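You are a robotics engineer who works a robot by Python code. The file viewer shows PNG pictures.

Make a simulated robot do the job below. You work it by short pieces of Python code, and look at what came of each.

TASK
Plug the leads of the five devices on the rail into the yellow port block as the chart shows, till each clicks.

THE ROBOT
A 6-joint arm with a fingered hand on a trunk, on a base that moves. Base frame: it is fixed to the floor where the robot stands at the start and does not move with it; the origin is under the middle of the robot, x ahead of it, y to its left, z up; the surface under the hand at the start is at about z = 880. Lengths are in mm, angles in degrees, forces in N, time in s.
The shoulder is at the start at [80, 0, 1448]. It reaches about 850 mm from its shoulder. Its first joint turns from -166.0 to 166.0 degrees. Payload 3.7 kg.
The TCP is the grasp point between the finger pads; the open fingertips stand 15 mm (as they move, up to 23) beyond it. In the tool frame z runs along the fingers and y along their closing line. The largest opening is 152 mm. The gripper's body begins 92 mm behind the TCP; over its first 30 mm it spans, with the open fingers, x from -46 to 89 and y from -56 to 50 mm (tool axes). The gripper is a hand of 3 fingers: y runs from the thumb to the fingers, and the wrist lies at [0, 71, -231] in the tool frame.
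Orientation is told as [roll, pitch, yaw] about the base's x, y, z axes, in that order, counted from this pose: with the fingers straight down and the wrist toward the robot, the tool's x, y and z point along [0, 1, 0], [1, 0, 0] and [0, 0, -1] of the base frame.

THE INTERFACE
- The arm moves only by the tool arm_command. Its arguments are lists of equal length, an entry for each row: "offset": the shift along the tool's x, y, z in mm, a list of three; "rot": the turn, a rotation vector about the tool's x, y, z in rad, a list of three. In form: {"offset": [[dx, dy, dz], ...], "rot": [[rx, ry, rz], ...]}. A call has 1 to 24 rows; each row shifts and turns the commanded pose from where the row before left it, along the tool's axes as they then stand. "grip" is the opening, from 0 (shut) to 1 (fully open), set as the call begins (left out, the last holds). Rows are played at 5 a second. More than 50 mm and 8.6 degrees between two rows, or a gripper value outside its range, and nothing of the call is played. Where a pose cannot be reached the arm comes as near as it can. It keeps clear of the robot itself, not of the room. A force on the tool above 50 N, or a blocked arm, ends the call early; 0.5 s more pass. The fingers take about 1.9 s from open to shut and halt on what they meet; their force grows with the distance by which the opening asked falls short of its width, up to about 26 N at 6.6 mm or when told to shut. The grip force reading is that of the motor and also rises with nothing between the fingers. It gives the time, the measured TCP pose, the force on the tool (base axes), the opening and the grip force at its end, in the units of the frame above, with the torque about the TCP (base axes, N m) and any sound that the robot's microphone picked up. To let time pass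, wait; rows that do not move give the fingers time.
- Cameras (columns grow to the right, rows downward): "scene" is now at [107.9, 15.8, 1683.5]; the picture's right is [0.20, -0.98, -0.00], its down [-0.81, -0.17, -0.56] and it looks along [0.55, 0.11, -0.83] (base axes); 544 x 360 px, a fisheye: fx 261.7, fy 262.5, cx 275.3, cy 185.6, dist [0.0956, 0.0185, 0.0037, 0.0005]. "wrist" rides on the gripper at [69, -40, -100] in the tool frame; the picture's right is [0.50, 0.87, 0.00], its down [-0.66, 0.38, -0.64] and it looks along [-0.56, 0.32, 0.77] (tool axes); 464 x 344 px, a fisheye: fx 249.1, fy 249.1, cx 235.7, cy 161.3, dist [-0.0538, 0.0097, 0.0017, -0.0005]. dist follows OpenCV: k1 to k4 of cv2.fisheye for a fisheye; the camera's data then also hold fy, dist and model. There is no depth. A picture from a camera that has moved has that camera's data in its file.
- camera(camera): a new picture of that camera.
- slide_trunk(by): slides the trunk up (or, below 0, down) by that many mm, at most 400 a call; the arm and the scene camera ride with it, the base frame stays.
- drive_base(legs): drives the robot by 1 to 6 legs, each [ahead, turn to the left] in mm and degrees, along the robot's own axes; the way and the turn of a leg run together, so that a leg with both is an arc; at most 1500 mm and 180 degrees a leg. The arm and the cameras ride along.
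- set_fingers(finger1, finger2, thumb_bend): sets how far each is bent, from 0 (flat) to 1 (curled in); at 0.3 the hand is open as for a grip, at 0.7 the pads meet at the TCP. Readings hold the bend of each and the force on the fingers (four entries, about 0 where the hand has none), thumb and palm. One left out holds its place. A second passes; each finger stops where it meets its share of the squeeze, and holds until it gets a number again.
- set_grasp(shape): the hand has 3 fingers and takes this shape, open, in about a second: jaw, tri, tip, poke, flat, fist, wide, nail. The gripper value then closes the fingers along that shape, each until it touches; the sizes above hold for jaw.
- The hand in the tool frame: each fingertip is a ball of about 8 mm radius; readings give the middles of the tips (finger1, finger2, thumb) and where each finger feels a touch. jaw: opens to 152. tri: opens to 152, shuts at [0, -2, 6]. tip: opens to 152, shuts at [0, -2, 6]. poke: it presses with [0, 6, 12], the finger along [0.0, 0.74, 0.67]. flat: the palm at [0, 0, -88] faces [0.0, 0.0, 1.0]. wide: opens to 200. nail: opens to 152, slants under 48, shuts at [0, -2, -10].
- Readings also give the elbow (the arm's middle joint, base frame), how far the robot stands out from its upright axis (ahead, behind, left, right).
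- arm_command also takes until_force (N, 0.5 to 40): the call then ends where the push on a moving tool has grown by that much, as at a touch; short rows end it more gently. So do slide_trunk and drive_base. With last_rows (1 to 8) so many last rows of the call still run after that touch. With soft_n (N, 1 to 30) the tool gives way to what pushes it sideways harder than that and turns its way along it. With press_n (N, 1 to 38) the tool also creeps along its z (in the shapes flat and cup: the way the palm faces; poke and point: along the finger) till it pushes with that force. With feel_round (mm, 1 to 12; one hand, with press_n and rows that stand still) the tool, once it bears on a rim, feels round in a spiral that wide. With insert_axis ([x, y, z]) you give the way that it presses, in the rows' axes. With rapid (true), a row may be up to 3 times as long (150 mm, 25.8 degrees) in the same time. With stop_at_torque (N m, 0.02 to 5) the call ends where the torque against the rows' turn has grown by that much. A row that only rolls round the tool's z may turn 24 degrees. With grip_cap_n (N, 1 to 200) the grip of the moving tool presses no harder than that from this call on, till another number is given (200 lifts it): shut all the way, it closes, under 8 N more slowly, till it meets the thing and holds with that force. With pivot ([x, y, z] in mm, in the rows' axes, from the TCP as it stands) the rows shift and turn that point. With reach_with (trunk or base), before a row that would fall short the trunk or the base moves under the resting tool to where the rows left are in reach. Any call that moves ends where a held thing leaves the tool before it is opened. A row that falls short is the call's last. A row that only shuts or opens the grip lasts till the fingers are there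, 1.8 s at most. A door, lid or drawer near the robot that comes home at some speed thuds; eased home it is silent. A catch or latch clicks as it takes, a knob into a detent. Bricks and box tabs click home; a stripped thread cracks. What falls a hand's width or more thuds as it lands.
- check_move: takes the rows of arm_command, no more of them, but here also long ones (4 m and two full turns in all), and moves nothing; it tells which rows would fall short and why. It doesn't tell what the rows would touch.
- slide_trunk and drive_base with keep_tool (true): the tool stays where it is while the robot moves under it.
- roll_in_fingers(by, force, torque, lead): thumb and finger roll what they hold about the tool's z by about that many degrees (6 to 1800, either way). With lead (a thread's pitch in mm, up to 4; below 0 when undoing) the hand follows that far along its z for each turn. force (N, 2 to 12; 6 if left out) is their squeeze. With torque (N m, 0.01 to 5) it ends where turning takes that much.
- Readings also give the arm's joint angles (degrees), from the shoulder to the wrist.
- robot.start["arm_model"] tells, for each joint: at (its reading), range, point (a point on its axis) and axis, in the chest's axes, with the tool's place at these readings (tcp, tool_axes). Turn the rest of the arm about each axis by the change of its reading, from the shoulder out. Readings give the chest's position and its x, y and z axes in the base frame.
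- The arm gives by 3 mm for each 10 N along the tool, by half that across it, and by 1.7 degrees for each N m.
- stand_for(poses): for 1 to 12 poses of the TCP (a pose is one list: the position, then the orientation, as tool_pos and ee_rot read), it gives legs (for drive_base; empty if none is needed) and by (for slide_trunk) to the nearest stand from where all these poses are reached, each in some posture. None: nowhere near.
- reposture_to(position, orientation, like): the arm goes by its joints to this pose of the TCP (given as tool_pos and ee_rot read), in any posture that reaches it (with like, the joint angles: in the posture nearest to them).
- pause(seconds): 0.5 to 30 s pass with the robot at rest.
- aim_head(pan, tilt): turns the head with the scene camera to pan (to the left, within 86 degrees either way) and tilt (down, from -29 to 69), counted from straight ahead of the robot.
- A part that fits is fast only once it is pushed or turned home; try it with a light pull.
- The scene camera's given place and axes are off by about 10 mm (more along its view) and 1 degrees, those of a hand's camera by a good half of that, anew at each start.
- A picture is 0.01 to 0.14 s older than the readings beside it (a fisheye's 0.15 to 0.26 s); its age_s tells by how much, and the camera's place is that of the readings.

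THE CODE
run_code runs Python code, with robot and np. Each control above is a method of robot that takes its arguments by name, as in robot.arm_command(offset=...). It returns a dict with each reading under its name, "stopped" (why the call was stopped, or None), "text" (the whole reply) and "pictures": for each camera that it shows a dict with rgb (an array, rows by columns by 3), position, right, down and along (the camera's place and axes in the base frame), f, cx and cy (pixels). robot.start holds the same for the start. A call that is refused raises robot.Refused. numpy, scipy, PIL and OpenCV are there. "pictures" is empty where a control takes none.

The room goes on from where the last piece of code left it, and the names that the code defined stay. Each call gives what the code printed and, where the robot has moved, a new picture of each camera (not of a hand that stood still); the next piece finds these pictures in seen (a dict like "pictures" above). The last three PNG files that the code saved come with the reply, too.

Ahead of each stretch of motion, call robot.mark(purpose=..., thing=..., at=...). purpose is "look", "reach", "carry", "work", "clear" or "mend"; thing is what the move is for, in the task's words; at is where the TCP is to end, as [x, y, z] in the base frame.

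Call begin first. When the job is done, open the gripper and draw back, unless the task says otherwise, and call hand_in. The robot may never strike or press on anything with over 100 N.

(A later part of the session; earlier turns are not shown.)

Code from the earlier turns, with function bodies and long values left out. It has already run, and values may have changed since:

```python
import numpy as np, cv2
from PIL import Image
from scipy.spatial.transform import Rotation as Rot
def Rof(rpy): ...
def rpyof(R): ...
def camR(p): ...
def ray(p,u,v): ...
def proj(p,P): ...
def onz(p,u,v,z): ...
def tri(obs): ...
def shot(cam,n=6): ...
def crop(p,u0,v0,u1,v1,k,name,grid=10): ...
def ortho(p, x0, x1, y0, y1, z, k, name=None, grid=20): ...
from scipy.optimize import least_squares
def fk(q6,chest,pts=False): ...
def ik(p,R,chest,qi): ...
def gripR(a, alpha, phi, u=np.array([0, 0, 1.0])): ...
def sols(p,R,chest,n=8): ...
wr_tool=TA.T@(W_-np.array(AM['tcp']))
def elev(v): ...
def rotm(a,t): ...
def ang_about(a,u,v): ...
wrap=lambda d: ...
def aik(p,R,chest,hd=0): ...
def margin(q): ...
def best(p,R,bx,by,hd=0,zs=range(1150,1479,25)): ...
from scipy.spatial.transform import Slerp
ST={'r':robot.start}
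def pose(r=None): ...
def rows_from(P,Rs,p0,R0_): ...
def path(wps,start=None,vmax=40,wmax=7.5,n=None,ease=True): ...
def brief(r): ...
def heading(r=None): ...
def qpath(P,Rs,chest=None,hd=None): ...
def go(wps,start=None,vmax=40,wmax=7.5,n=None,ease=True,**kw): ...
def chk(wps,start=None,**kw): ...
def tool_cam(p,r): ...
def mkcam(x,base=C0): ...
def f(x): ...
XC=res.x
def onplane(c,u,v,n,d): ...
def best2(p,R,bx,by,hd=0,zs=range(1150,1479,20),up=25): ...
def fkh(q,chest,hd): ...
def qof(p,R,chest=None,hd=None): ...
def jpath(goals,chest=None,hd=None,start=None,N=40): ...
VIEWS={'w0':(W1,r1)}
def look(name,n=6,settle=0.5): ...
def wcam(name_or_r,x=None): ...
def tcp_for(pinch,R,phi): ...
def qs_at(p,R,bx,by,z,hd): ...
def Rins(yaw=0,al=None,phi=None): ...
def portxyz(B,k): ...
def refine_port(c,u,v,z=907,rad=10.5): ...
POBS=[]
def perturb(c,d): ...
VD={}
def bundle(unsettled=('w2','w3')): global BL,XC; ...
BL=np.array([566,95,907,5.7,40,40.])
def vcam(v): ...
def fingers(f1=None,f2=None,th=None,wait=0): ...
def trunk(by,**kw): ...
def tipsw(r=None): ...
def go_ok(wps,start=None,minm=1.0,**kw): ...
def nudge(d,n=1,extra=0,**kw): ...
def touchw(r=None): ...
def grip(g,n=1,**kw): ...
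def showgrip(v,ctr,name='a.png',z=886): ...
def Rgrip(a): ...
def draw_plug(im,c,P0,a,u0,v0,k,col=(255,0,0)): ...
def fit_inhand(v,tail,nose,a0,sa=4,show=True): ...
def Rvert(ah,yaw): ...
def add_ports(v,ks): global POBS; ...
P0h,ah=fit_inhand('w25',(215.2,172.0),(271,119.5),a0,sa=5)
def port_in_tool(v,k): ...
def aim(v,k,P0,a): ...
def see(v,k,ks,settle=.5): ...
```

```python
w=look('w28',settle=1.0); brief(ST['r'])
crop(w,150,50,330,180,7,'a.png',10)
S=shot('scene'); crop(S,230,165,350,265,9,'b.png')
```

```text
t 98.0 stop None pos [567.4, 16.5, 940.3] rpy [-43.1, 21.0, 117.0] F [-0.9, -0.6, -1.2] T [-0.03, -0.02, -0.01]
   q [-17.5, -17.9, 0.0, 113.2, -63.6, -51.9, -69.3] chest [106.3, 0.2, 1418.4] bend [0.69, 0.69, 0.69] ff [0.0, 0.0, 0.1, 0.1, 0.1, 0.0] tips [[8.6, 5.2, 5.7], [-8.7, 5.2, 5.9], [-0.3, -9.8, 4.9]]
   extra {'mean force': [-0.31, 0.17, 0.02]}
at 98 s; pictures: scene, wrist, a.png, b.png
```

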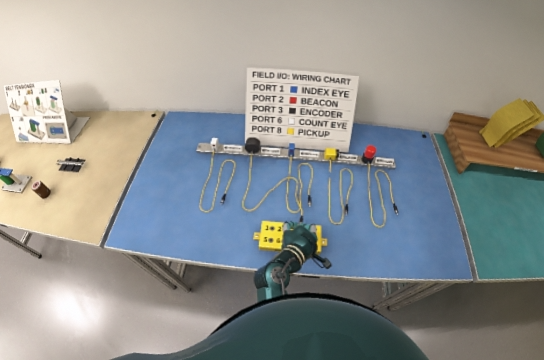

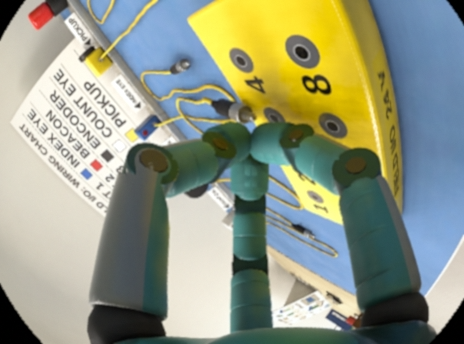

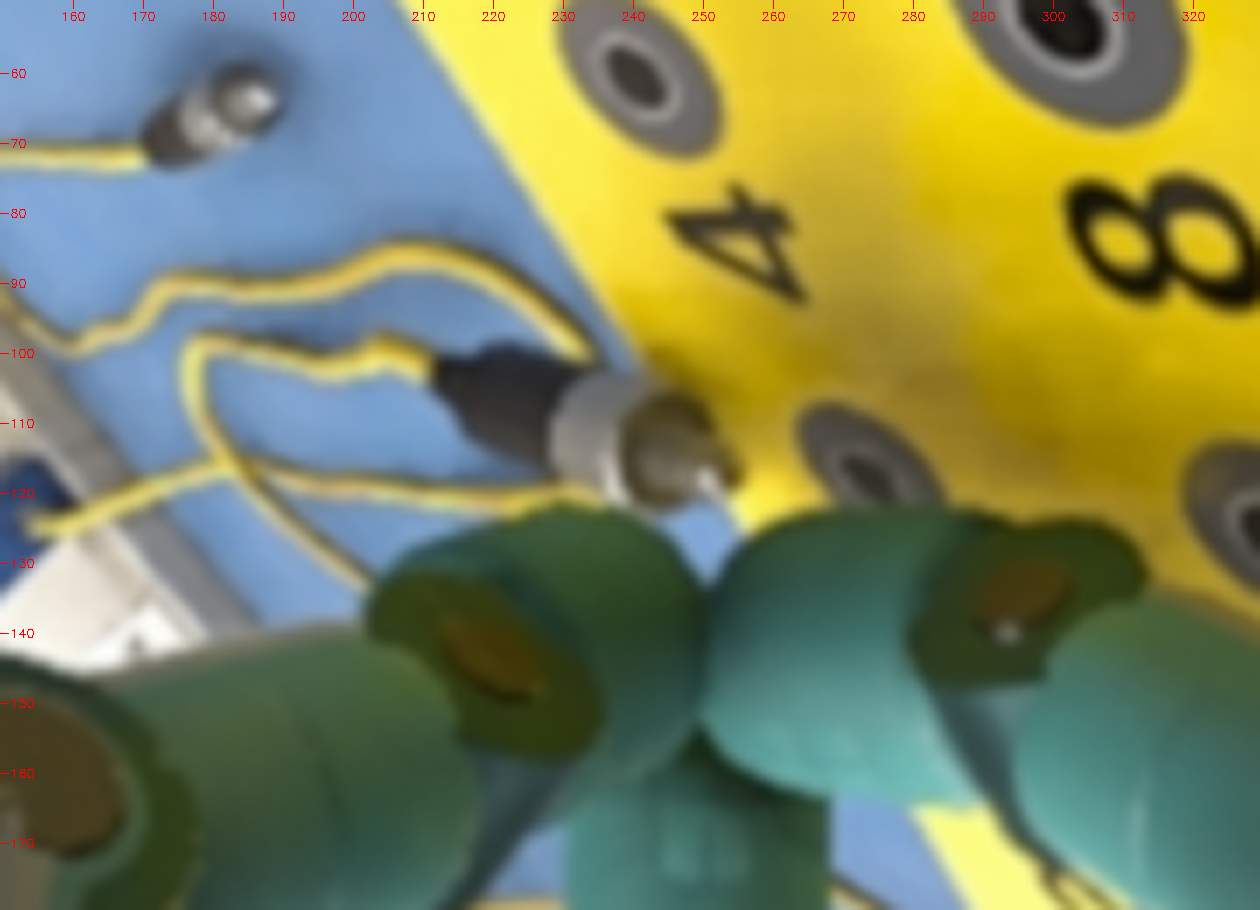

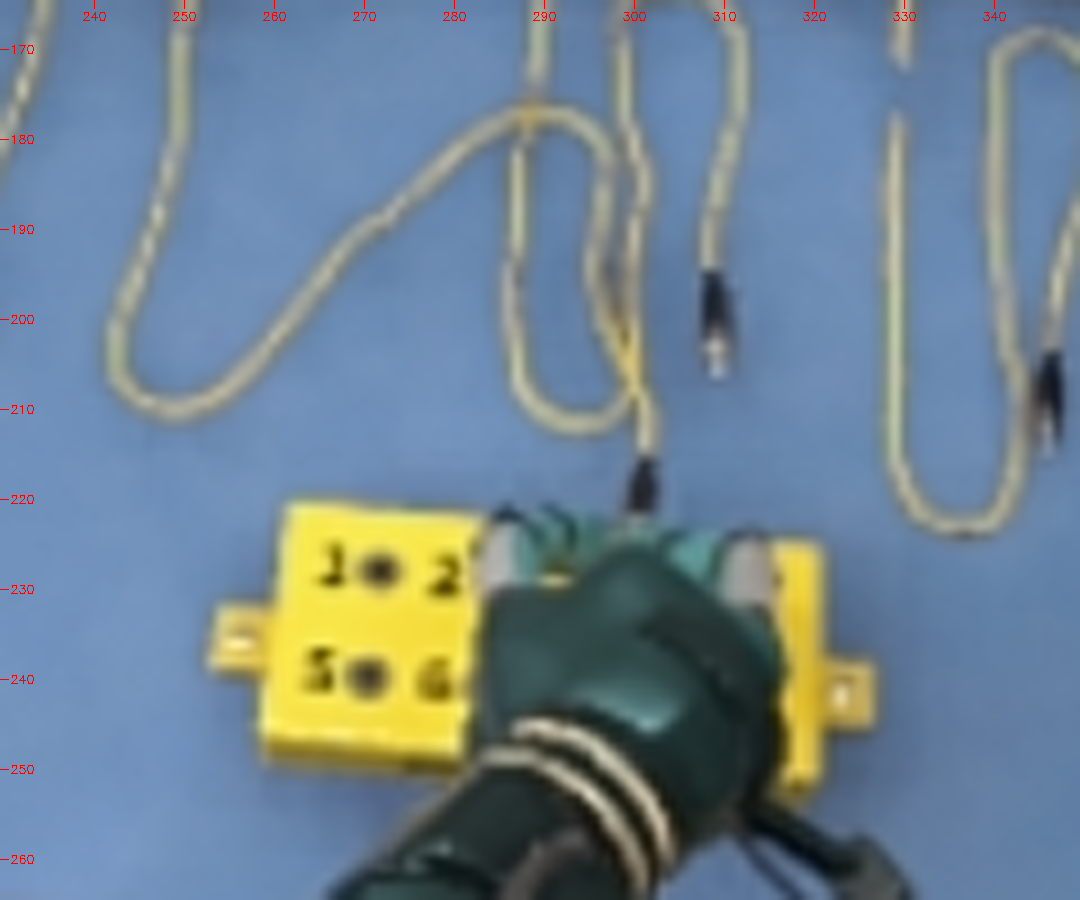

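```python
VD['w28']=VD['w26'].copy(); add_ports('w28',[4,8])
vs=[o for o in POBS if o[0]=='w28']; c0=wcam('w28')
def f(d):
    c=perturb(c0,d); return np.r_[np.concatenate([(proj(c,portxyz(BL,kk))-uv)/.25 for _,kk,uv in vs]),(d[:3]-[2,.7,-1])/.8,d[3:]/.12]
VD['w28']=least_squares(f,np.zeros(6)).x; c=vcam('w28'); print(VD['w28'])
for uv in [(207,50),(225,80),(238,100),(255,126)]: print('edge',onz(c,*uv,BL[2]))
# scene camera offset from the ports
sc=dict(S); print(onz(S,271.7,228,910.2),portxyz(BL,1),onz(S,270.4,239.6,910.2),portxyz(BL,5))
for z in (900,905,910,915): print(z,'nose',onz(c,251.3,117,z),'nut',onz(c,244.7,114.3,z),'tail',onz(c,211.5,103,z),'scene tail',onz(S,301,215.3,z))
crop(w,200,85,270,135,18,'a.png',5)
```

```text
w28 4 [240.68  60.22] [ 1.   -1.11] 7.85
w28 8 [301.58  51.6 ] [ 2.61 -0.91] 8.05
[ 2.08  0.82 -0.75  0.01 -0.04  0.06]
edge [604.65 -29.58 910.16]
edge [604.35  -7.06 910.16]
edge [602.72   8.86 910.16]
edge [599.81  31.11 910.16]
[548.93  95.86 910.2 ] [568.08  98.12 910.16] [510.23  91.7  910.2 ] [528.26  93.88 910.16]
900 nose [614.7   34.75 900.  ] nut [621.15  33.27 900.  ] tail [660.41  27.   900.  ] scene tail [616.45  13.08 900.  ]
905 nose [606.74  28.81 905.  ] nut [612.8   27.42 905.  ] tail [649.7   21.53 905.  ] scene tail [613.79  13.1  905.  ]
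910 nose [598.78  22.88 910.  ] nut [604.46  21.58 910.  ] tail [639.    16.05 910.  ] scene tail [611.13  13.12 910.  ]
915 nose [590.82  16.94 915.  ] nut [596.11  15.73 915.  ] tail [628.3   10.58 915.  ] scene tail [608.47  13.14 915.  ]
at 98 s; pictures: a.png
```

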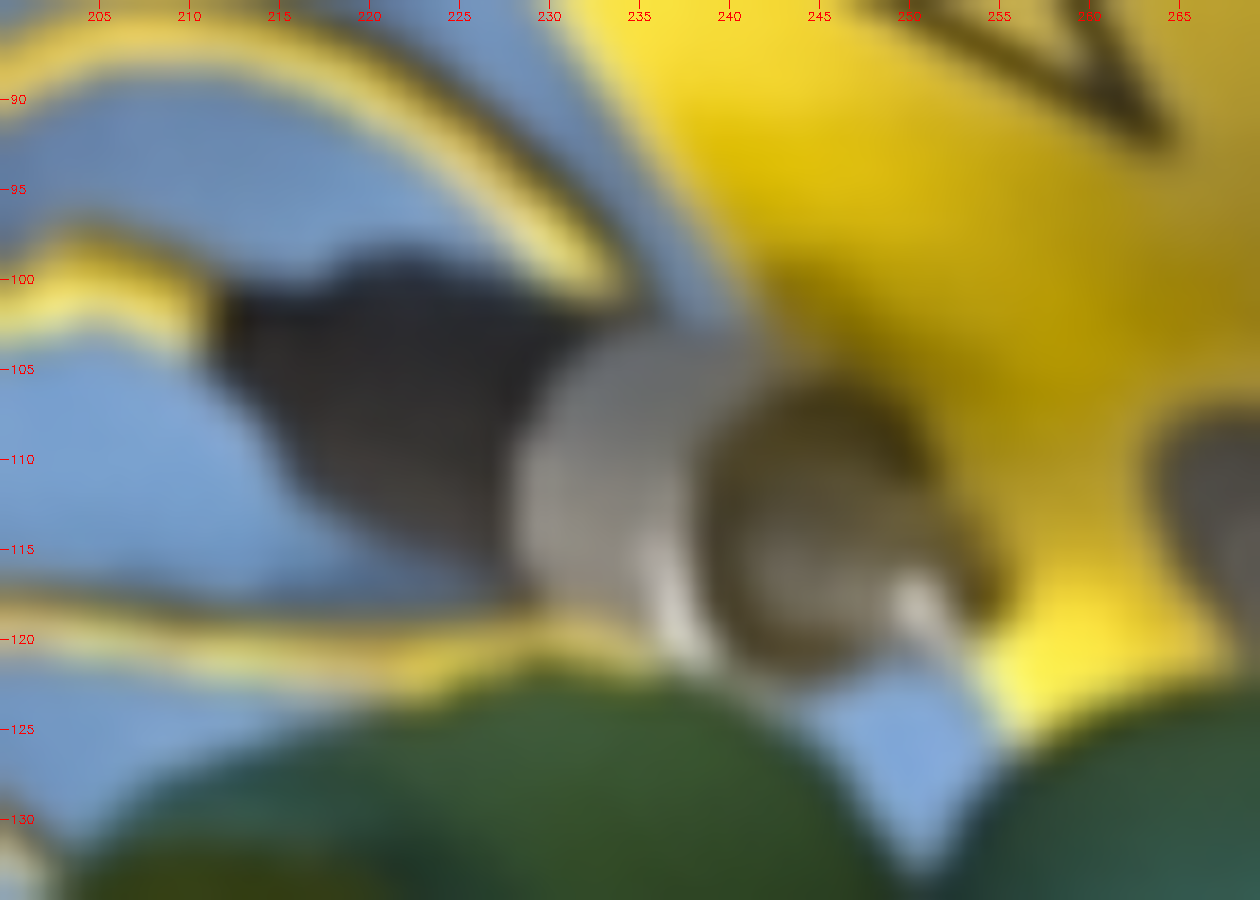

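```python
ab=np.array([-1,.05,.08]); ab/=np.linalg.norm(ab); ub=np.array([0,0,1.]); ub=ub-ab*(ab@ub); ub/=np.linalg.norm(ub)
pin=np.array([594.5,14.6,916])-ab*21
for al in (50,55,60,65,70,75):
    R=gripR(ab,al,30,ub); t=pin-R@np.array([-2*.866,-2*.5,6.3])
    out=[]
    for bx,by,hd in [(200,0,0),(240,0,0),(280,0,0),(240,35,30),(270,50,35)]:
        m,z=best2(t,R,bx,by,hd,zs=range(1200,1479,10),up=15); out.append(f'{m:3.0f}@{z}')
    print(al,out)
```

```text
50 ['  2@1400', '  7@1460', '  1@1470', ' 11@1450', ' 12@1470']
55 [' -4@1360', '  0@1420', '  5@1470', '  4@1410', '  9@1450']
60 ['-10@1320', ' -4@1390', ' -0@1440', ' -0@1380', '  2@1410']
65 ['-15@1280', '-11@1350', ' -5@1410', ' -7@1340', ' -2@1380']
70 ['-21@1240', '-15@1320', '-10@1380', '-10@1310', ' -6@1350']
75 ['-26@1200', '-19@1290', '-15@1350', '-14@1280', '-10@1320']
at 98 s; pictures: none, as the robot has not moved
```

```python
for be in (-60,-40,-20,20,40):
  u=Rot.from_rotvec(ab*np.radians(be)).apply(ub); print('beta',be,u)
  for al in (55,62,70):
    R=gripR(ab,al,30,u); t=pin-R@np.array([-2*.866,-2*.5,6.3])
    out=[]
    for bx,by,hd in [(200,0,0),(240,0,0),(280,0,0)]:
        m,z=best2(t,R,bx,by,hd,zs=range(1200,1479,10),up=15); out.append(f'{m:3.0f}@{z}')
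    print('  ',al,out,'cam z',round((t+R@[69,-40,-100])[2]),'wrist',np.round(t+R@wr_tool))
```

```text
beta -60 [-0.   -0.87  0.5 ]
   55 ['  1@1340', '  7@1400', '  8@1440'] cam z 897 wrist [ 792. -109. 1036.]
   62 [' -6@1300', ' -2@1360', '  2@1410'] cam z 892 wrist [ 811.  -91. 1024.]
   70 ['-15@1250', ' -6@1330', ' -3@1380'] cam z 885 wrist [ 830.  -67. 1008.]
beta -40 [ 0.03 -0.65  0.76]
   55 ['  2@1370', '  9@1430', ' 11@1470'] cam z 938 wrist [ 798.  -56. 1067.]
   62 [' -2@1330', '  1@1390', '  6@1440'] cam z 930 wrist [ 816.  -42. 1048.]
   70 ['-13@1270', ' -8@1340', ' -1@1400'] cam z 921 wrist [ 833.  -25. 1026.]
beta -20 [ 0.06 -0.35  0.94]
   55 ['  1@1380', '  7@1440', '  6@1470'] cam z 975 wrist [ 801.    5. 1077.]
   62 [' -6@1330', '  2@1400', '  6@1450'] cam z 966 wrist [ 819.   12. 1055.]
   70 ['-14@1270', '-10@1340', ' -3@1400'] cam z 955 wrist [ 836.   20. 1027.]
beta 20 [0.09 0.34 0.94]
   55 ['-13@1310', ' -9@1380', ' -6@1430'] cam z 1022 wrist [ 804.  119. 1036.]
   62 ['-19@1260', '-16@1330', '-12@1390'] cam z 1013 wrist [ 821.  110. 1013.]
   70 ['-26@1200', '-23@1280', '-20@1340'] cam z 1002 wrist [836. 100. 986.]
beta 40 [0.09 0.64 0.76]
   55 ['-20@1250', '-19@1320', '-18@1370'] cam z 1026 wrist [802. 158. 988.]
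   62 ['-24@1210', '-24@1280', '-22@1340'] cam z 1019 wrist [819. 143. 970.]
   70 ['-99@None', '-28@1240', '-27@1300'] cam z 1010 wrist [834. 124. 947.]
at 98 s; pictures: none, as the robot has not moved
```

```python
ub2=Rot.from_rotvec(ab*np.radians(-14)).apply(ub); Rd=gripR(ab,52,30,ub2)
DEEP=np.array([-2*.866,-2*.5,6.0])
td=np.array([594.5,14.6,916])-ab*18.5-Rd@DEEP; print(td)
for bx in (245,255,265):
    print(bx,[(z,qs_at(td,Rd,bx,0,z,0)) for z in (1435,1450)],qs_at(td+[0,0,42],Rd,bx,0,1476,0))
```

```text
[616.74  12.21 919.35]
245 [(1435, (array([  -3.,   33.,   46.,  -20., -110., -136.]), 5)), (1450, (array([  -3.,   35.,   39.,  -19., -105., -135.]), 10))] (array([  -3.,   33.,   47.,  -20., -111., -136.]), 4)
255 [(1435, (array([  -3.,   30.,   51.,  -20., -112., -137.]), 3)), (1450, (array([  -3.,   32.,   45.,  -19., -108., -136.]), 7))] (array([  -3.,   30.,   52.,  -20., -113., -137.]), 2)
265 [(1435, (array([  -3.,   28.,   56.,  -20., -114., -138.]), 1)), (1450, (array([  -3.,   29.,   50.,  -20., -110., -136.]), 5))] (array([  -3.,   28.,   56.,  -20., -115., -138.]), 0)
at 98 s; pictures: none, as the robot has not moved
```

```python
robot.mark(purpose='mend',thing='plug of the encoder lead',at=[617,12,919])
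trunk(56)
p,R=pose(); sl=Slerp([0,1],Rot.from_matrix([R,Rd])); goal=td+[-131,0,42]
wp=[([535,15,985],sl(.35).as_matrix()),([500,13,957],sl(.72).as_matrix()),(goal,Rd)]
P,Rs,_,_=path(wp); qpath(P,Rs); chk(wp)
```

```text
t 99.3 stop None pos [567.3, 16.1, 995.8] rpy [-43.1, 21.0, 117.1] F [-0.2, 0.2, -1.0] T [-0.04, 0.01, 0.0]
   q [-17.5, -17.9, 0.0, 112.9, -63.7, -51.7, -69.1] chest [106.6, 0.3, 1475.3] bend [0.69, 0.69, 0.69] ff [0.0, 0.0, 0.0, 0.0, 0.1, 0.0] tips [[9.2, 4.9, 5.9], [-8.7, 5.2, 5.9], [-0.3, -9.8, 4.9]]
[565.  16. 996.] [-16. -18. 114. -59. -53. -75.] 33
[560.  16. 995.] [-15. -16. 117. -51. -57. -85.] 30
[554.  16. 993.] [-13. -13. 119. -43. -64. -96.] 28
[547.  15. 990.] [ -11.  -10.  120.  -37.  -71. -105.] 27
[541.  15. 988.] [ -10.   -6.  119.  -32.  -79. -112.] 28
[534.  15. 985.] [  -8.   -3.  117.  -29.  -86. -117.] 29
[527.  15. 980.] [  -7.    1.  114.  -27.  -92. -122.] 23
[520.  14. 973.] [  -6.    4.  110.  -26.  -97. -125.] 18
[513.  14. 965.] [  -5.    8.  104.  -24. -101. -128.] 14
[506.  13. 960.] [  -4.   11.   97.  -23. -104. -130.] 11
[501.  13. 957.] [  -4.   15.   90.  -22. -107. -132.] 8
[496.  13. 957.] [  -3.   19.   81.  -22. -110. -134.] 5
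[492.  13. 957.] [  -3.   23.   72.  -21. -111. -135.] 4
[489.  12. 959.] [  -3.   28.   60.  -21. -111. -136.] 4
[487.  12. 960.] [  -3.   33.   49.  -20. -110. -136.] 5
[486.  12. 961.] [  -2.   35.   43.  -20. -109. -136.] 6
16 every row is in reach
fingertips at the last pose, as now bent (base frame): [[475.0, 13.0, 967.0], [485.0, 24.0, 957.0], [484.0, 7.0, 953.0]]
at 99 s; pictures: scene, wrist
```

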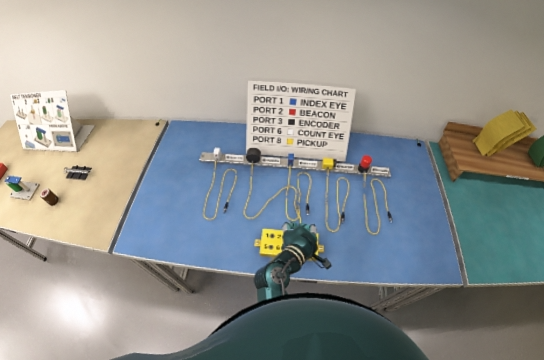

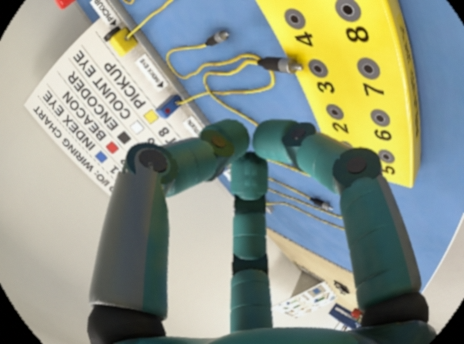

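```python
w=look('w29',settle=0); crop(w,240,40,330,100,13,'b.png',5)
r=go_ok(wp,grip=24/152)
r=robot.drive_base(legs=[[131,0]]); ST['r']=r; brief(r)
w=look('w30',settle=0.8); brief(ST['r'])
crop(w,140,40,330,190,7,'a.png',10)
```

```text
t 103.0 stop None pos [486.8, 14.3, 960.8] rpy [47.8, -38.0, 106.2] F [0.5, -0.1, -0.6] T [-0.01, 0.03, 0.04]
   q [-2.7, 35.4, 0.0, 42.3, -19.5, -109.0, -135.7] chest [106.7, 0.2, 1475.2] bend [0.64, 0.64, 0.64] ff [0.0, 0.1, 0.1, 0.0, 0.1, 0.0] tips [[18.0, 9.6, 6.1], [-18.5, 9.5, 5.7], [0.2, -20.3, 6.0]]
   extra {"joints allow a turn about the tool's z of": [20.0, -40.0]}
t 104.8 stop None pos [621.6, 15.2, 961.7] rpy [47.7, -37.9, 106.3] F [-0.2, -0.7, -0.2] T [0.04, 0.01, 0.02]
   q [-2.7, 35.2, 0.0, 42.8, -19.6, -109.1, -135.8] chest [243.0, -0.6, 1476.0] bend [0.64, 0.64, 0.64] ff [0.1, 0.0, 0.0, 0.1, 0.0, 0.1] tips [[18.0, 9.6, 6.1], [-18.5, 9.5, 5.7], [0.2, -20.3, 6.0]]
t 105.6 stop None pos [620.7, 14.7, 962.3] rpy [47.5, -37.8, 106.5] F [0.8, 0.5, -0.1] T [0.0, -0.04, 0.03]
   q [-2.7, 35.2, 0.0, 42.8, -19.6, -109.2, -135.8] chest [240.8, 0.9, 1474.5] bend [0.64, 0.64, 0.64] ff [0.1, 0.0, 0.1, 0.0, 0.0, 0.0] tips [[18.0, 9.6, 6.1], [-18.5, 9.5, 5.7], [0.2, -20.3, 6.0]]
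   extra {'mean force': [-0.06, 0.09, 0.3]}
at 106 s; pictures: scene, wrist, b.png, a.png
```

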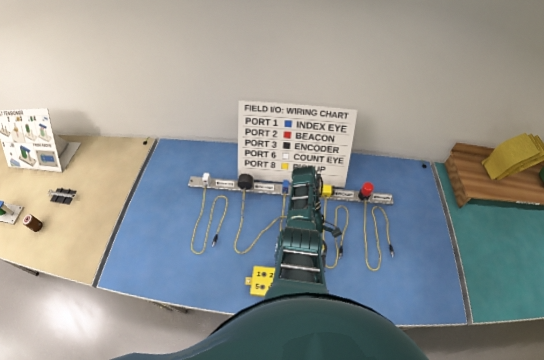

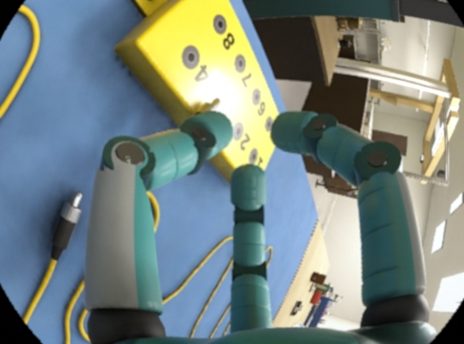

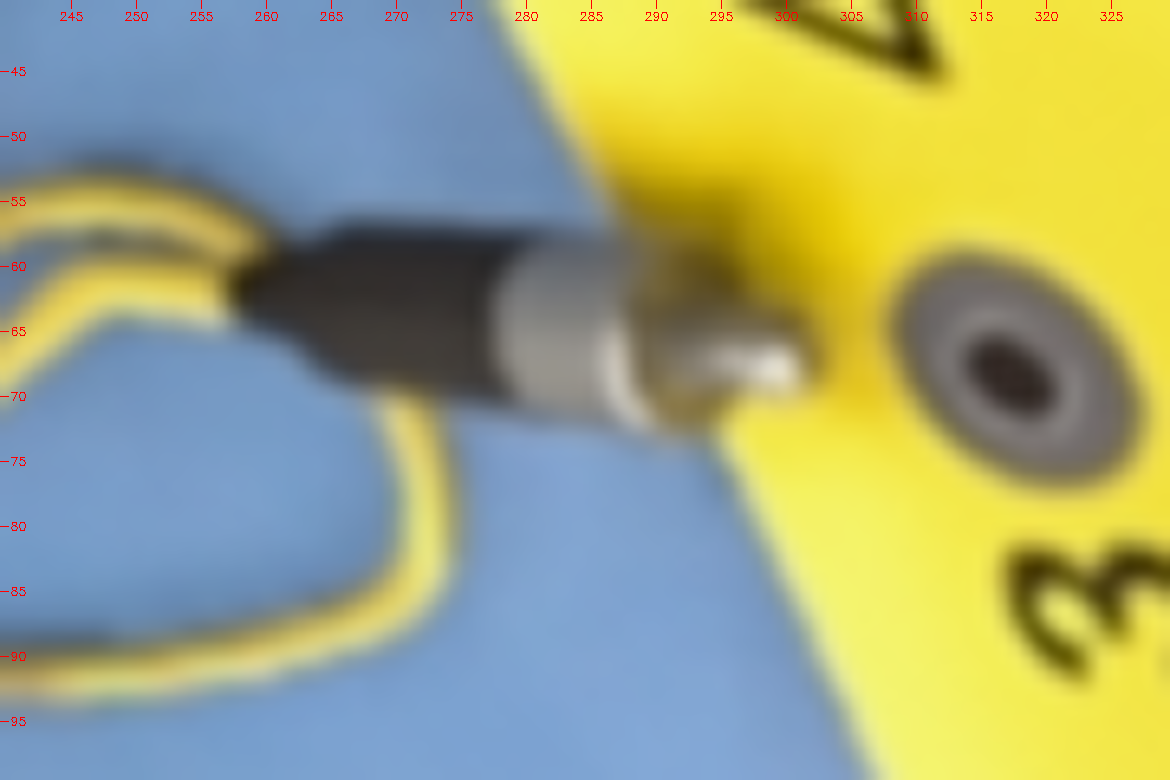

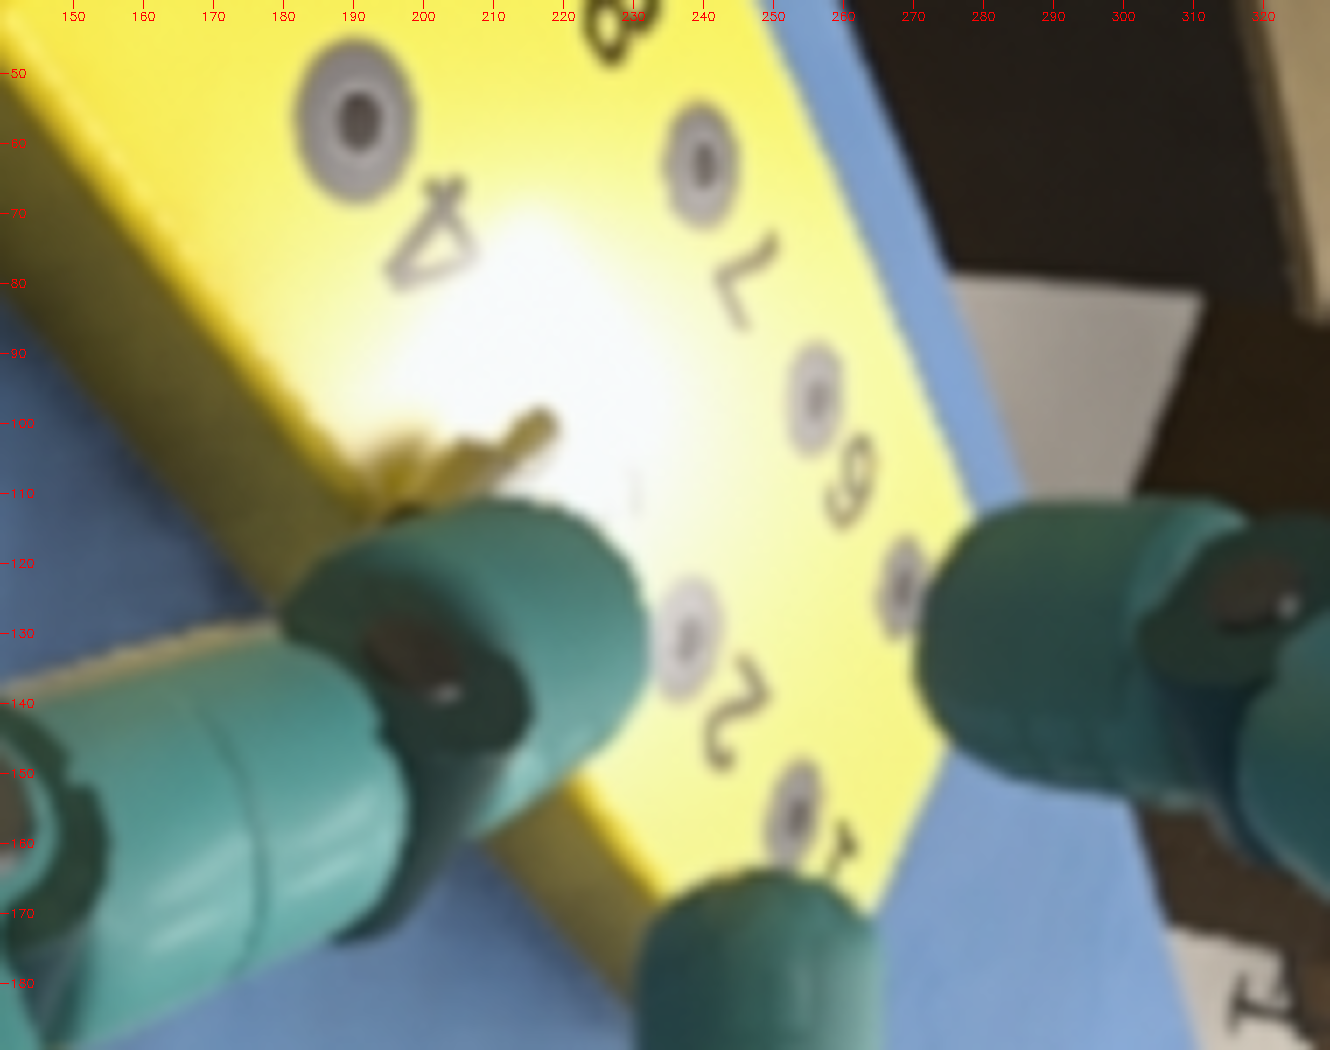

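```python
def register(v,ks=None,man=None):
    global POBS
    if ks: add_ports(v,ks)
    if man: POBS=[o for o in POBS if not(o[0]==v and o[1] in man)]+[(v,k,np.array(uv)) for k,uv in man.items()]
    vs=[o for o in POBS if o[0]==v]; c0=wcam(v)
    def f(d):
        c=perturb(c0,d); return np.r_[np.concatenate([(proj(c,portxyz(BL,kk))-uv)/.3 for _,kk,uv in vs]),d[:3]/1.,d[3:]/.12]
    s=least_squares(f,np.zeros(6)); VD[v]=s.x; print(v,'VD',VD[v],'res',np.round(s.fun[:-6]*.3,1))
register('w29',[3,4,6,7,8])
register('w30',man={4:(190.3,56.8),7:(239.7,62.8),6:(255.9,96.5),2:(237.7,130.6),1:(253.2,156),5:(268.2,123.5)})
def fit_world(obs,x0):
    def un(x): 
        a=np.array([-np.cos(x[3])*np.cos(x[4]),-np.sin(x[3])*np.cos(x[4]),np.sin(x[4])]); return x[:3],a
    def f(x):
        P0,a=un(x); return np.concatenate([proj(vcam(v),P0-s*a)-uv for v,s,uv in obs])
    s=least_squares(f,x0); print(un(s.x),np.degrees(s.x[3:]),np.round(s.fun,1)); return un(s.x)
obs=[('w28',-6.3,(251.5,117)),('w28',0,(244.7,114.3)),('w28',37.5,(211.5,103)),('w29',-6.3,(299,67.3)),('w29',0,(291.7,65.7)),('w29',37.5,(258,61.5)),('w30',-6.3,(216.3,100.8))]
Pw,aw=fit_world(obs,[594.5,14.6,916,0,.08])
```

```text
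w29 3 [317.55  68.19] [ 1.09 -1.46] 7.72
w29 4 [294.24  18.61] [ 1.05 -2.02] 7.7
w29 6 [379.85 117.71] [ 1.47 -0.72] 7.61
w29 7 [368.07  68.31] [ 1.75 -1.23] 7.76
w29 8 [345.9    3.04] [ 0.33 -8.05] 8.96
w29 VD [ 1.32  1.14 -0.11  0.01 -0.06  0.05] res [ 0.1  0.1 -0.   0.2  0.1 -0.1 -0.1 -0.1]
w30 VD [-0.2   1.27 -0.66  0.05  0.03  0.1 ] res [-0.1  0.2  0.1  0.4  0.1 -0.2 -0.2  0.1 -0.1 -0.2  0.3 -0.2]
(array([591.98,  12.88, 917.81]), array([-1.  ,  0.04,  0.09])) [-2.39  5.03] [-0.3  0.2 -0.3  0.4  0.2  0.2  0.2 -0.7  0.7 -0.1 -0.2 -0.3 -0.   0.4]
at 106 s; pictures: none, as the robot has not moved
```

```python
def true_pose(v):
    c=vcam(v); ct=mkcam(XC); Rw=camR(c)@camR(ct).T; return c['position']-Rw@ct['position'],Rw
ab=aw; ub=np.array([0,0,1.]); ub=ub-ab*(ab@ub); ub/=np.linalg.norm(ub); ub2=Rot.from_rotvec(ab*np.radians(-14)).apply(ub)
Rd=gripR(ab,52,30,ub2); td=Pw-ab*19.5-Rd@DEEP; print(td,true_pose('w30')[0])
trunk(-22)
p,R=pose(); bias=true_pose('w30')[0]-np.array(VIEWS['w30'][1]['tool_pos'])
r=go_ok([(td-bias+ub2*16,Rd)],n=3,ease=False)
w=look('w31',settle=.5); brief(ST['r'])
register('w31',[4,7,8])
im=crop(w,170,75,310,195,9,None,10); draw_plug(im,vcam('w31'),Pw,aw,170,75,9); Image.fromarray(im).save('a.png'); print(true_pose('w31')[0])
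```

```text
[615.26  10.63 920.88] [620.31  15.91 961.75]
t 106.5 stop None pos [619.4, 16.0, 939.5] rpy [47.5, -37.8, 106.5] F [0.2, -0.4, 0.0] T [0.01, 0.0, 0.0]
   q [-2.7, 35.3, 0.0, 42.5, -19.5, -108.9, -135.7] chest [240.4, 0.7, 1452.7] bend [0.64, 0.64, 0.63] ff [0.0, 0.1, 0.1, 0.1, 0.0, 0.1] tips [[18.0, 9.6, 6.1], [-18.5, 9.5, 5.7], [0.2, -20.3, 6.0]]
t 107.6 stop None pos [617.5, 3.9, 937.1] rpy [48.2, -37.9, 106.7] F [-0.3, 0.0, -0.2] T [0.0, -0.02, -0.01]
   q [-1.6, 35.4, 0.0, 41.4, -20.4, -108.0, -137.0] chest [240.7, 0.7, 1452.7] bend [0.64, 0.64, 0.63] ff [0.0, 0.1, 0.1, 0.0, 0.1, 0.0] tips [[18.0, 9.6, 6.1], [-18.5, 9.5, 5.7], [0.2, -20.3, 6.0]]
   extra {"joints allow a turn about the tool's z of": [10.0, -40.0]}
t 108.2 stop None pos [617.0, 4.0, 937.0] rpy [48.2, -37.9, 106.7] F [0.3, 0.4, 0.3] T [0.01, -0.01, 0.02]
   q [-1.6, 35.3, 0.0, 41.6, -20.4, -108.1, -137.0] chest [240.5, 0.7, 1452.7] bend [0.64, 0.64, 0.63] ff [0.0, 0.0, 0.0, 0.0, 0.1, 0.1] tips [[18.0, 9.6, 6.1], [-18.5, 9.5, 5.7], [0.2, -20.3, 6.0]]
   extra {'mean force': [0.26, -0.31, -0.13]}
w31 4 [219.27  89.19] [-5.97 15.13] 8.21
w31 7 [267.69  77.81] [-0.98 -0.94] 6.84
w31 8 [250.29  36.12] [-0.96 -1.25] 7.39
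w31 VD [-16.68   3.86  -8.14  -0.03  -0.01  -0.48] res [ 0.6 -4.5 -0.8  5.2]
[601.12   8.33 928.8 ]
at 108 s; pictures: scene, wrist, a.png
```

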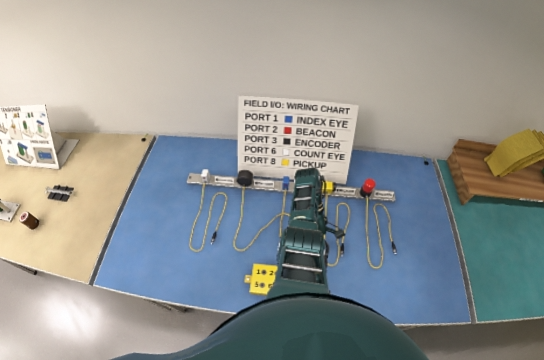

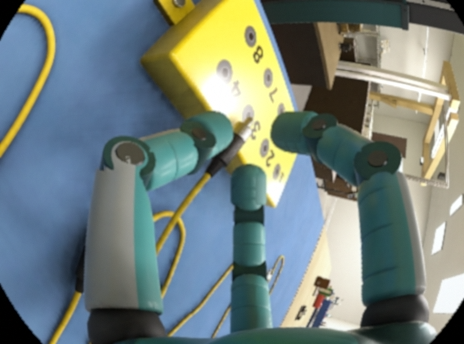

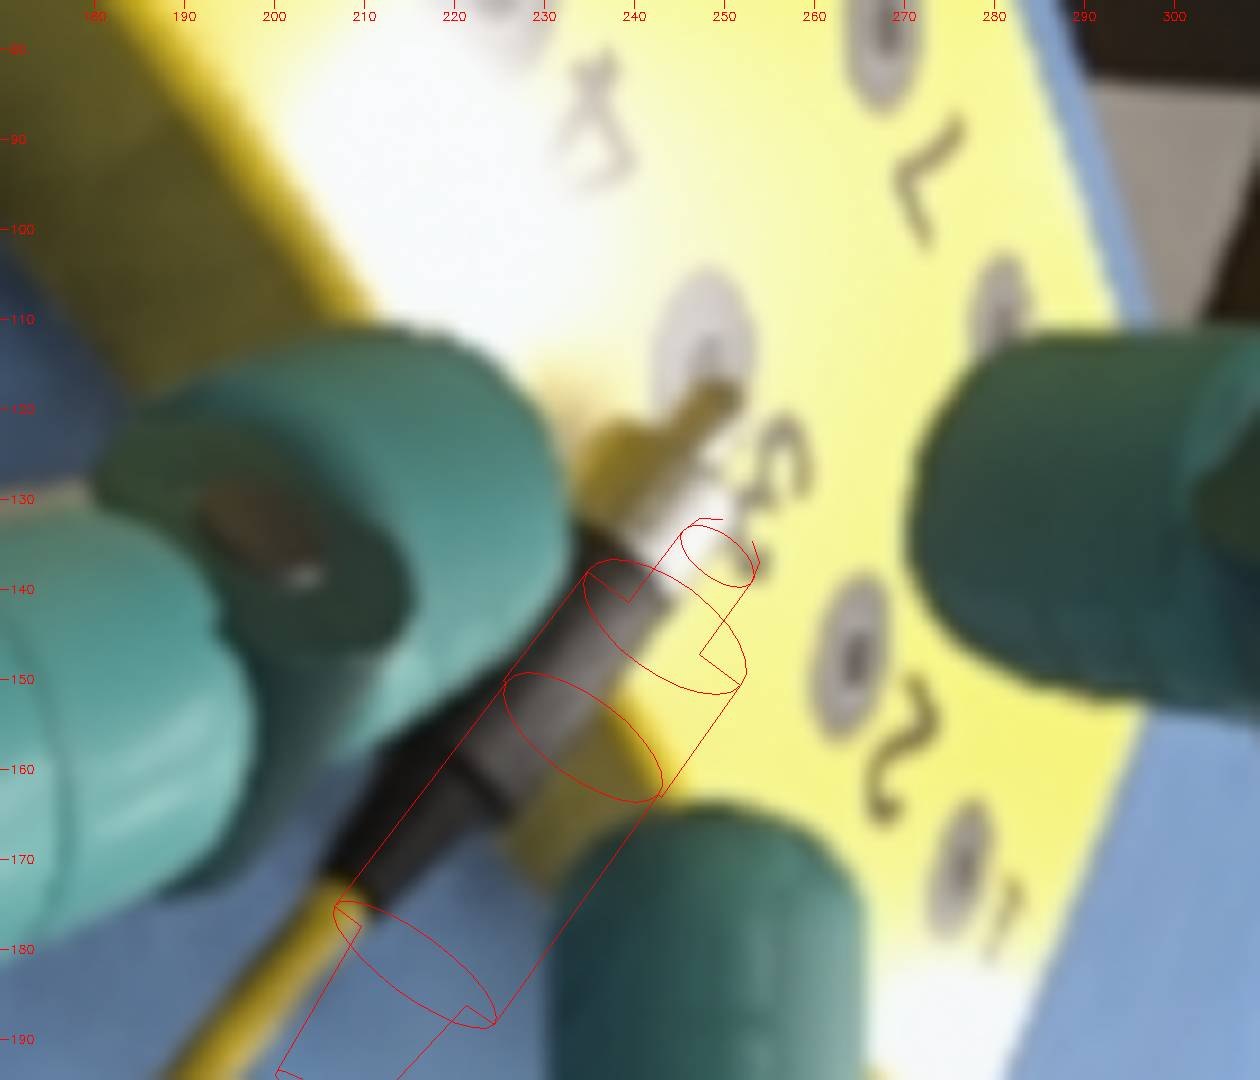

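```python
POBS=[o for o in POBS if o[0]!='w31']
register('w31',man={7:(267.7,77.8),8:(250.3,36.1),2:(264,147.7),1:(276.4,170.8),3:(247.9,114.5)})
obs+=[('w31',-6.3,(248.3,120.3)),('w31',37.5,(208,174))]
Pw,aw=fit_world(obs,[594.5,14.6,916,0,.08])
im=crop(w,170,75,310,195,9,None,10); draw_plug(im,vcam('w31'),Pw,aw,170,75,9); Image.fromarray(im).save('a.png')
td=Pw-aw*19.5-Rd@DEEP; dlt=td-true_pose('w31')[0]; print(td,dlt,dlt@ub2,dlt-ub2*(dlt@ub2))
```

```text
w31 VD [0.97 0.61 0.85 0.05 0.02 0.02] res [ 0.1 -0.4  0.   0.   0.3 -0.5 -0.1  0.2 -0.3  0.7]
(array([592.76,  13.25, 917.32]), array([-1.  ,  0.03,  0.09])) [-1.65  5.2 ] [-0.6 -0.2 -0.4  0.1  0.7  0.5 -0.2 -0.8  0.4 -0.1 -0.1  0.2 -1.   1.4  0.4  0.4  0.7 -1.5]
[616.04  11.25 920.34] [ -1.88   6.62 -17.62] -18.793251290480697 [-0.47  2.01  0.55]
at 108 s; pictures: a.png
```

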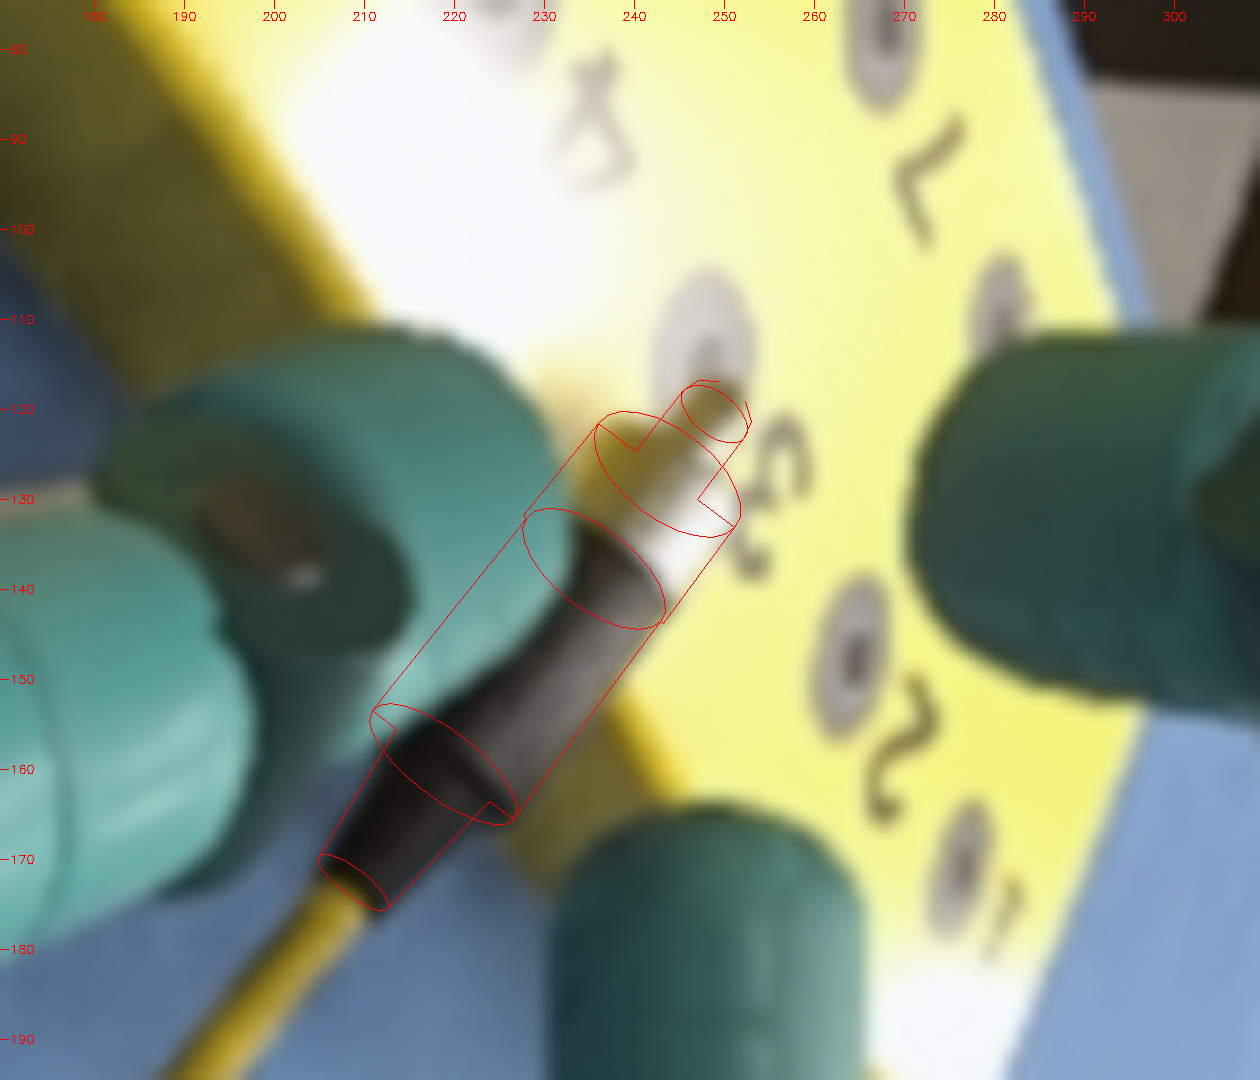

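```python
r=nudge(dlt,n=5,extra=1)
w=look('w32',settle=.5); brief(ST['r']); print(tipsw())
im=crop(w,170,75,310,195,9,None,10); c=mkcam(XC); draw_plug(im,c,DEEP+19.5*(Rd.T@aw),Rd.T@aw,170,75,9); Image.fromarray(im).save('a.png')
```

```text
t 109.4 stop None pos [614.7, 11.3, 920.5] rpy [48.3, -37.9, 106.7] F [0.0, -0.3, 0.2] T [0.01, -0.01, 0.02]
   q [-2.4, 37.5, 0.0, 33.1, -19.4, -102.4, -134.2] chest [240.5, 0.8, 1452.7] bend [0.64, 0.64, 0.63] ff [0.1, 0.0, 0.0, 0.0, 0.0, 0.0] tips [[18.0, 9.6, 6.1], [-18.5, 9.5, 5.7], [0.2, -20.3, 6.0]]
   extra {"joints allow a turn about the tool's z of": [0.0, -40.0]}
t 109.9 stop None pos [614.6, 11.1, 920.4] rpy [48.2, -37.9, 106.7] F [0.6, -0.1, 0.4] T [0.0, 0.01, -0.02]
   q [-2.4, 37.4, 0.0, 33.3, -19.4, -102.5, -134.2] chest [240.5, 0.7, 1452.7] bend [0.64, 0.64, 0.63] ff [0.0, 0.1, 0.0, 0.0, 0.1, 0.0] tips [[18.0, 9.6, 6.1], [-18.5, 9.5, 5.7], [0.2, -20.3, 6.0]]
   extra {'mean force': [0.08, 0.19, -0.83]}
[[598.23   8.1  933.68]
 [617.08  30.95 912.36]
 [614.11  -3.3  904.89]]
at 110 s; pictures: scene, wrist, a.png
```

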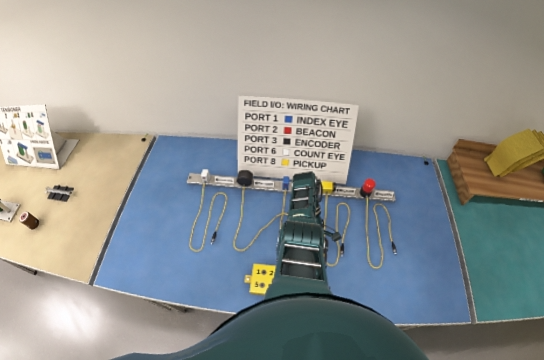

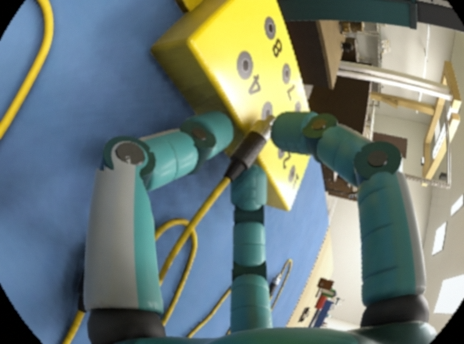

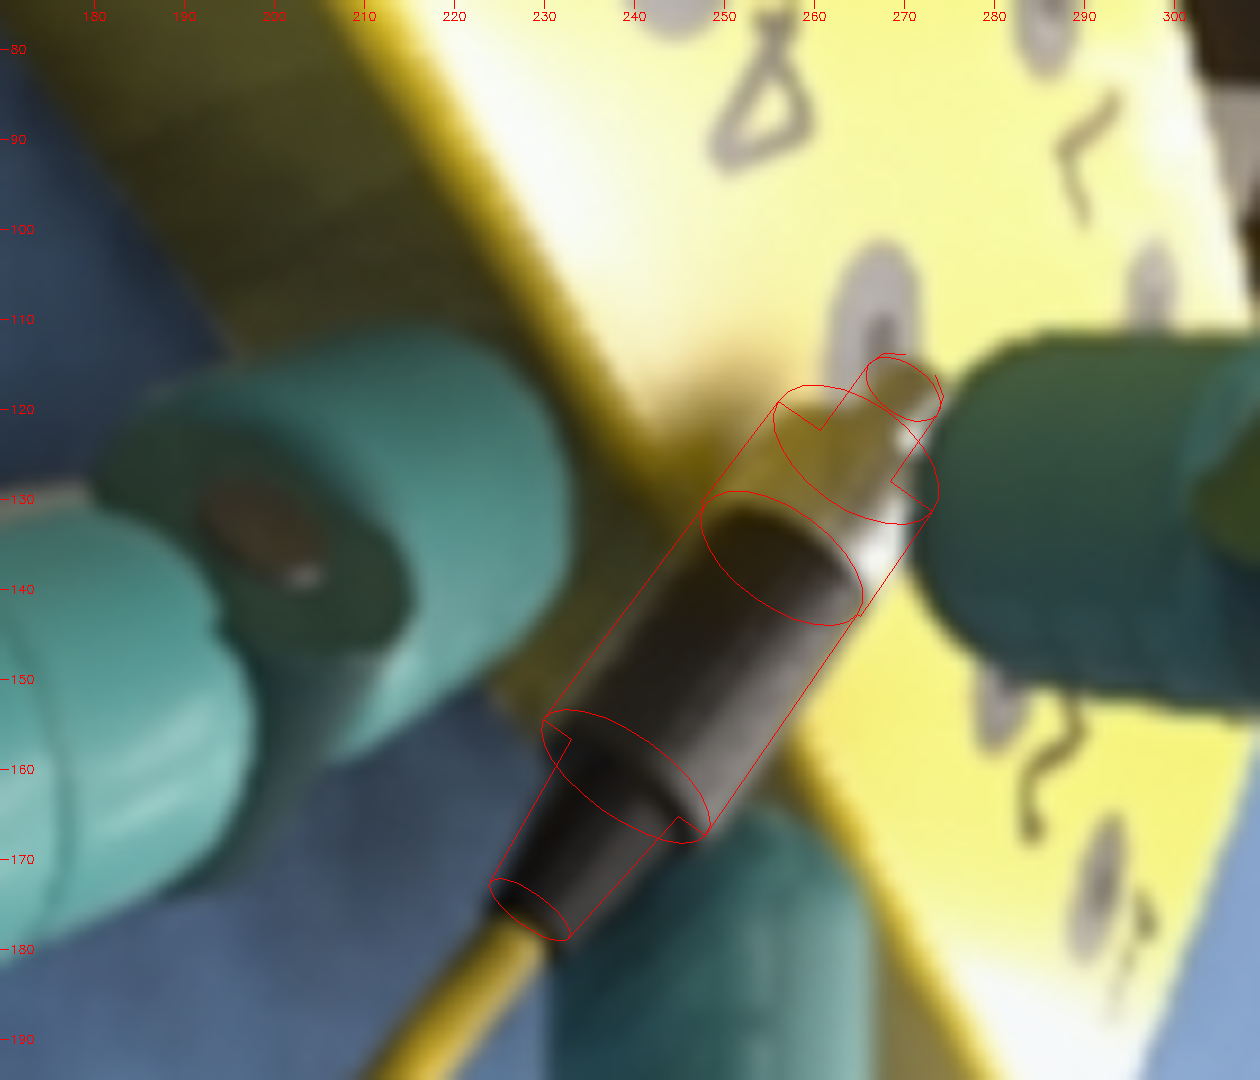

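```python
r=grip(0,n=7,grip_cap_n=15); print(tipsw(),touchw())
w=look('w33',settle=0); crop(w,200,95,300,195,11,'a.png',5)
```

```text
t 112.3 stop None pos [614.8, 11.4, 920.7] rpy [48.4, -38.0, 106.5] F [-0.5, 0.4, 2.7] T [0.04, 0.05, 0.0]
   q [-2.4, 37.5, 0.0, 33.2, -19.4, -102.6, -134.2] chest [240.0, 0.6, 1452.7] bend [0.68, 0.69, 0.67] ff [11.2, 12.2, 0.0, 0.0, 13.5, 0.1] tips [[10.3, 6.1, 4.9], [-10.2, 6.8, 5.2], [0.0, -12.0, 4.6]]
   extra {'mean force': [-0.2, 0.03, 1.78], 'touch': [[7.8, 4.7, 11.4], [-6.5, 3.4, 3.9], [-0.1, -7.9, 5.3]], "joints allow a turn about the tool's z of": [0.0, -40.0]}
opening 11.8 force 14.5
[[604.14  10.4  927.96]
 [614.11  23.9  916.16]
 [613.65   3.16 910.91]] [array([600.3,  12.1, 922.2]), array([614.1,  18.8, 916.9]), array([612.2,   6.4, 913. ])]
at 112 s; pictures: scene, wrist, a.png
```

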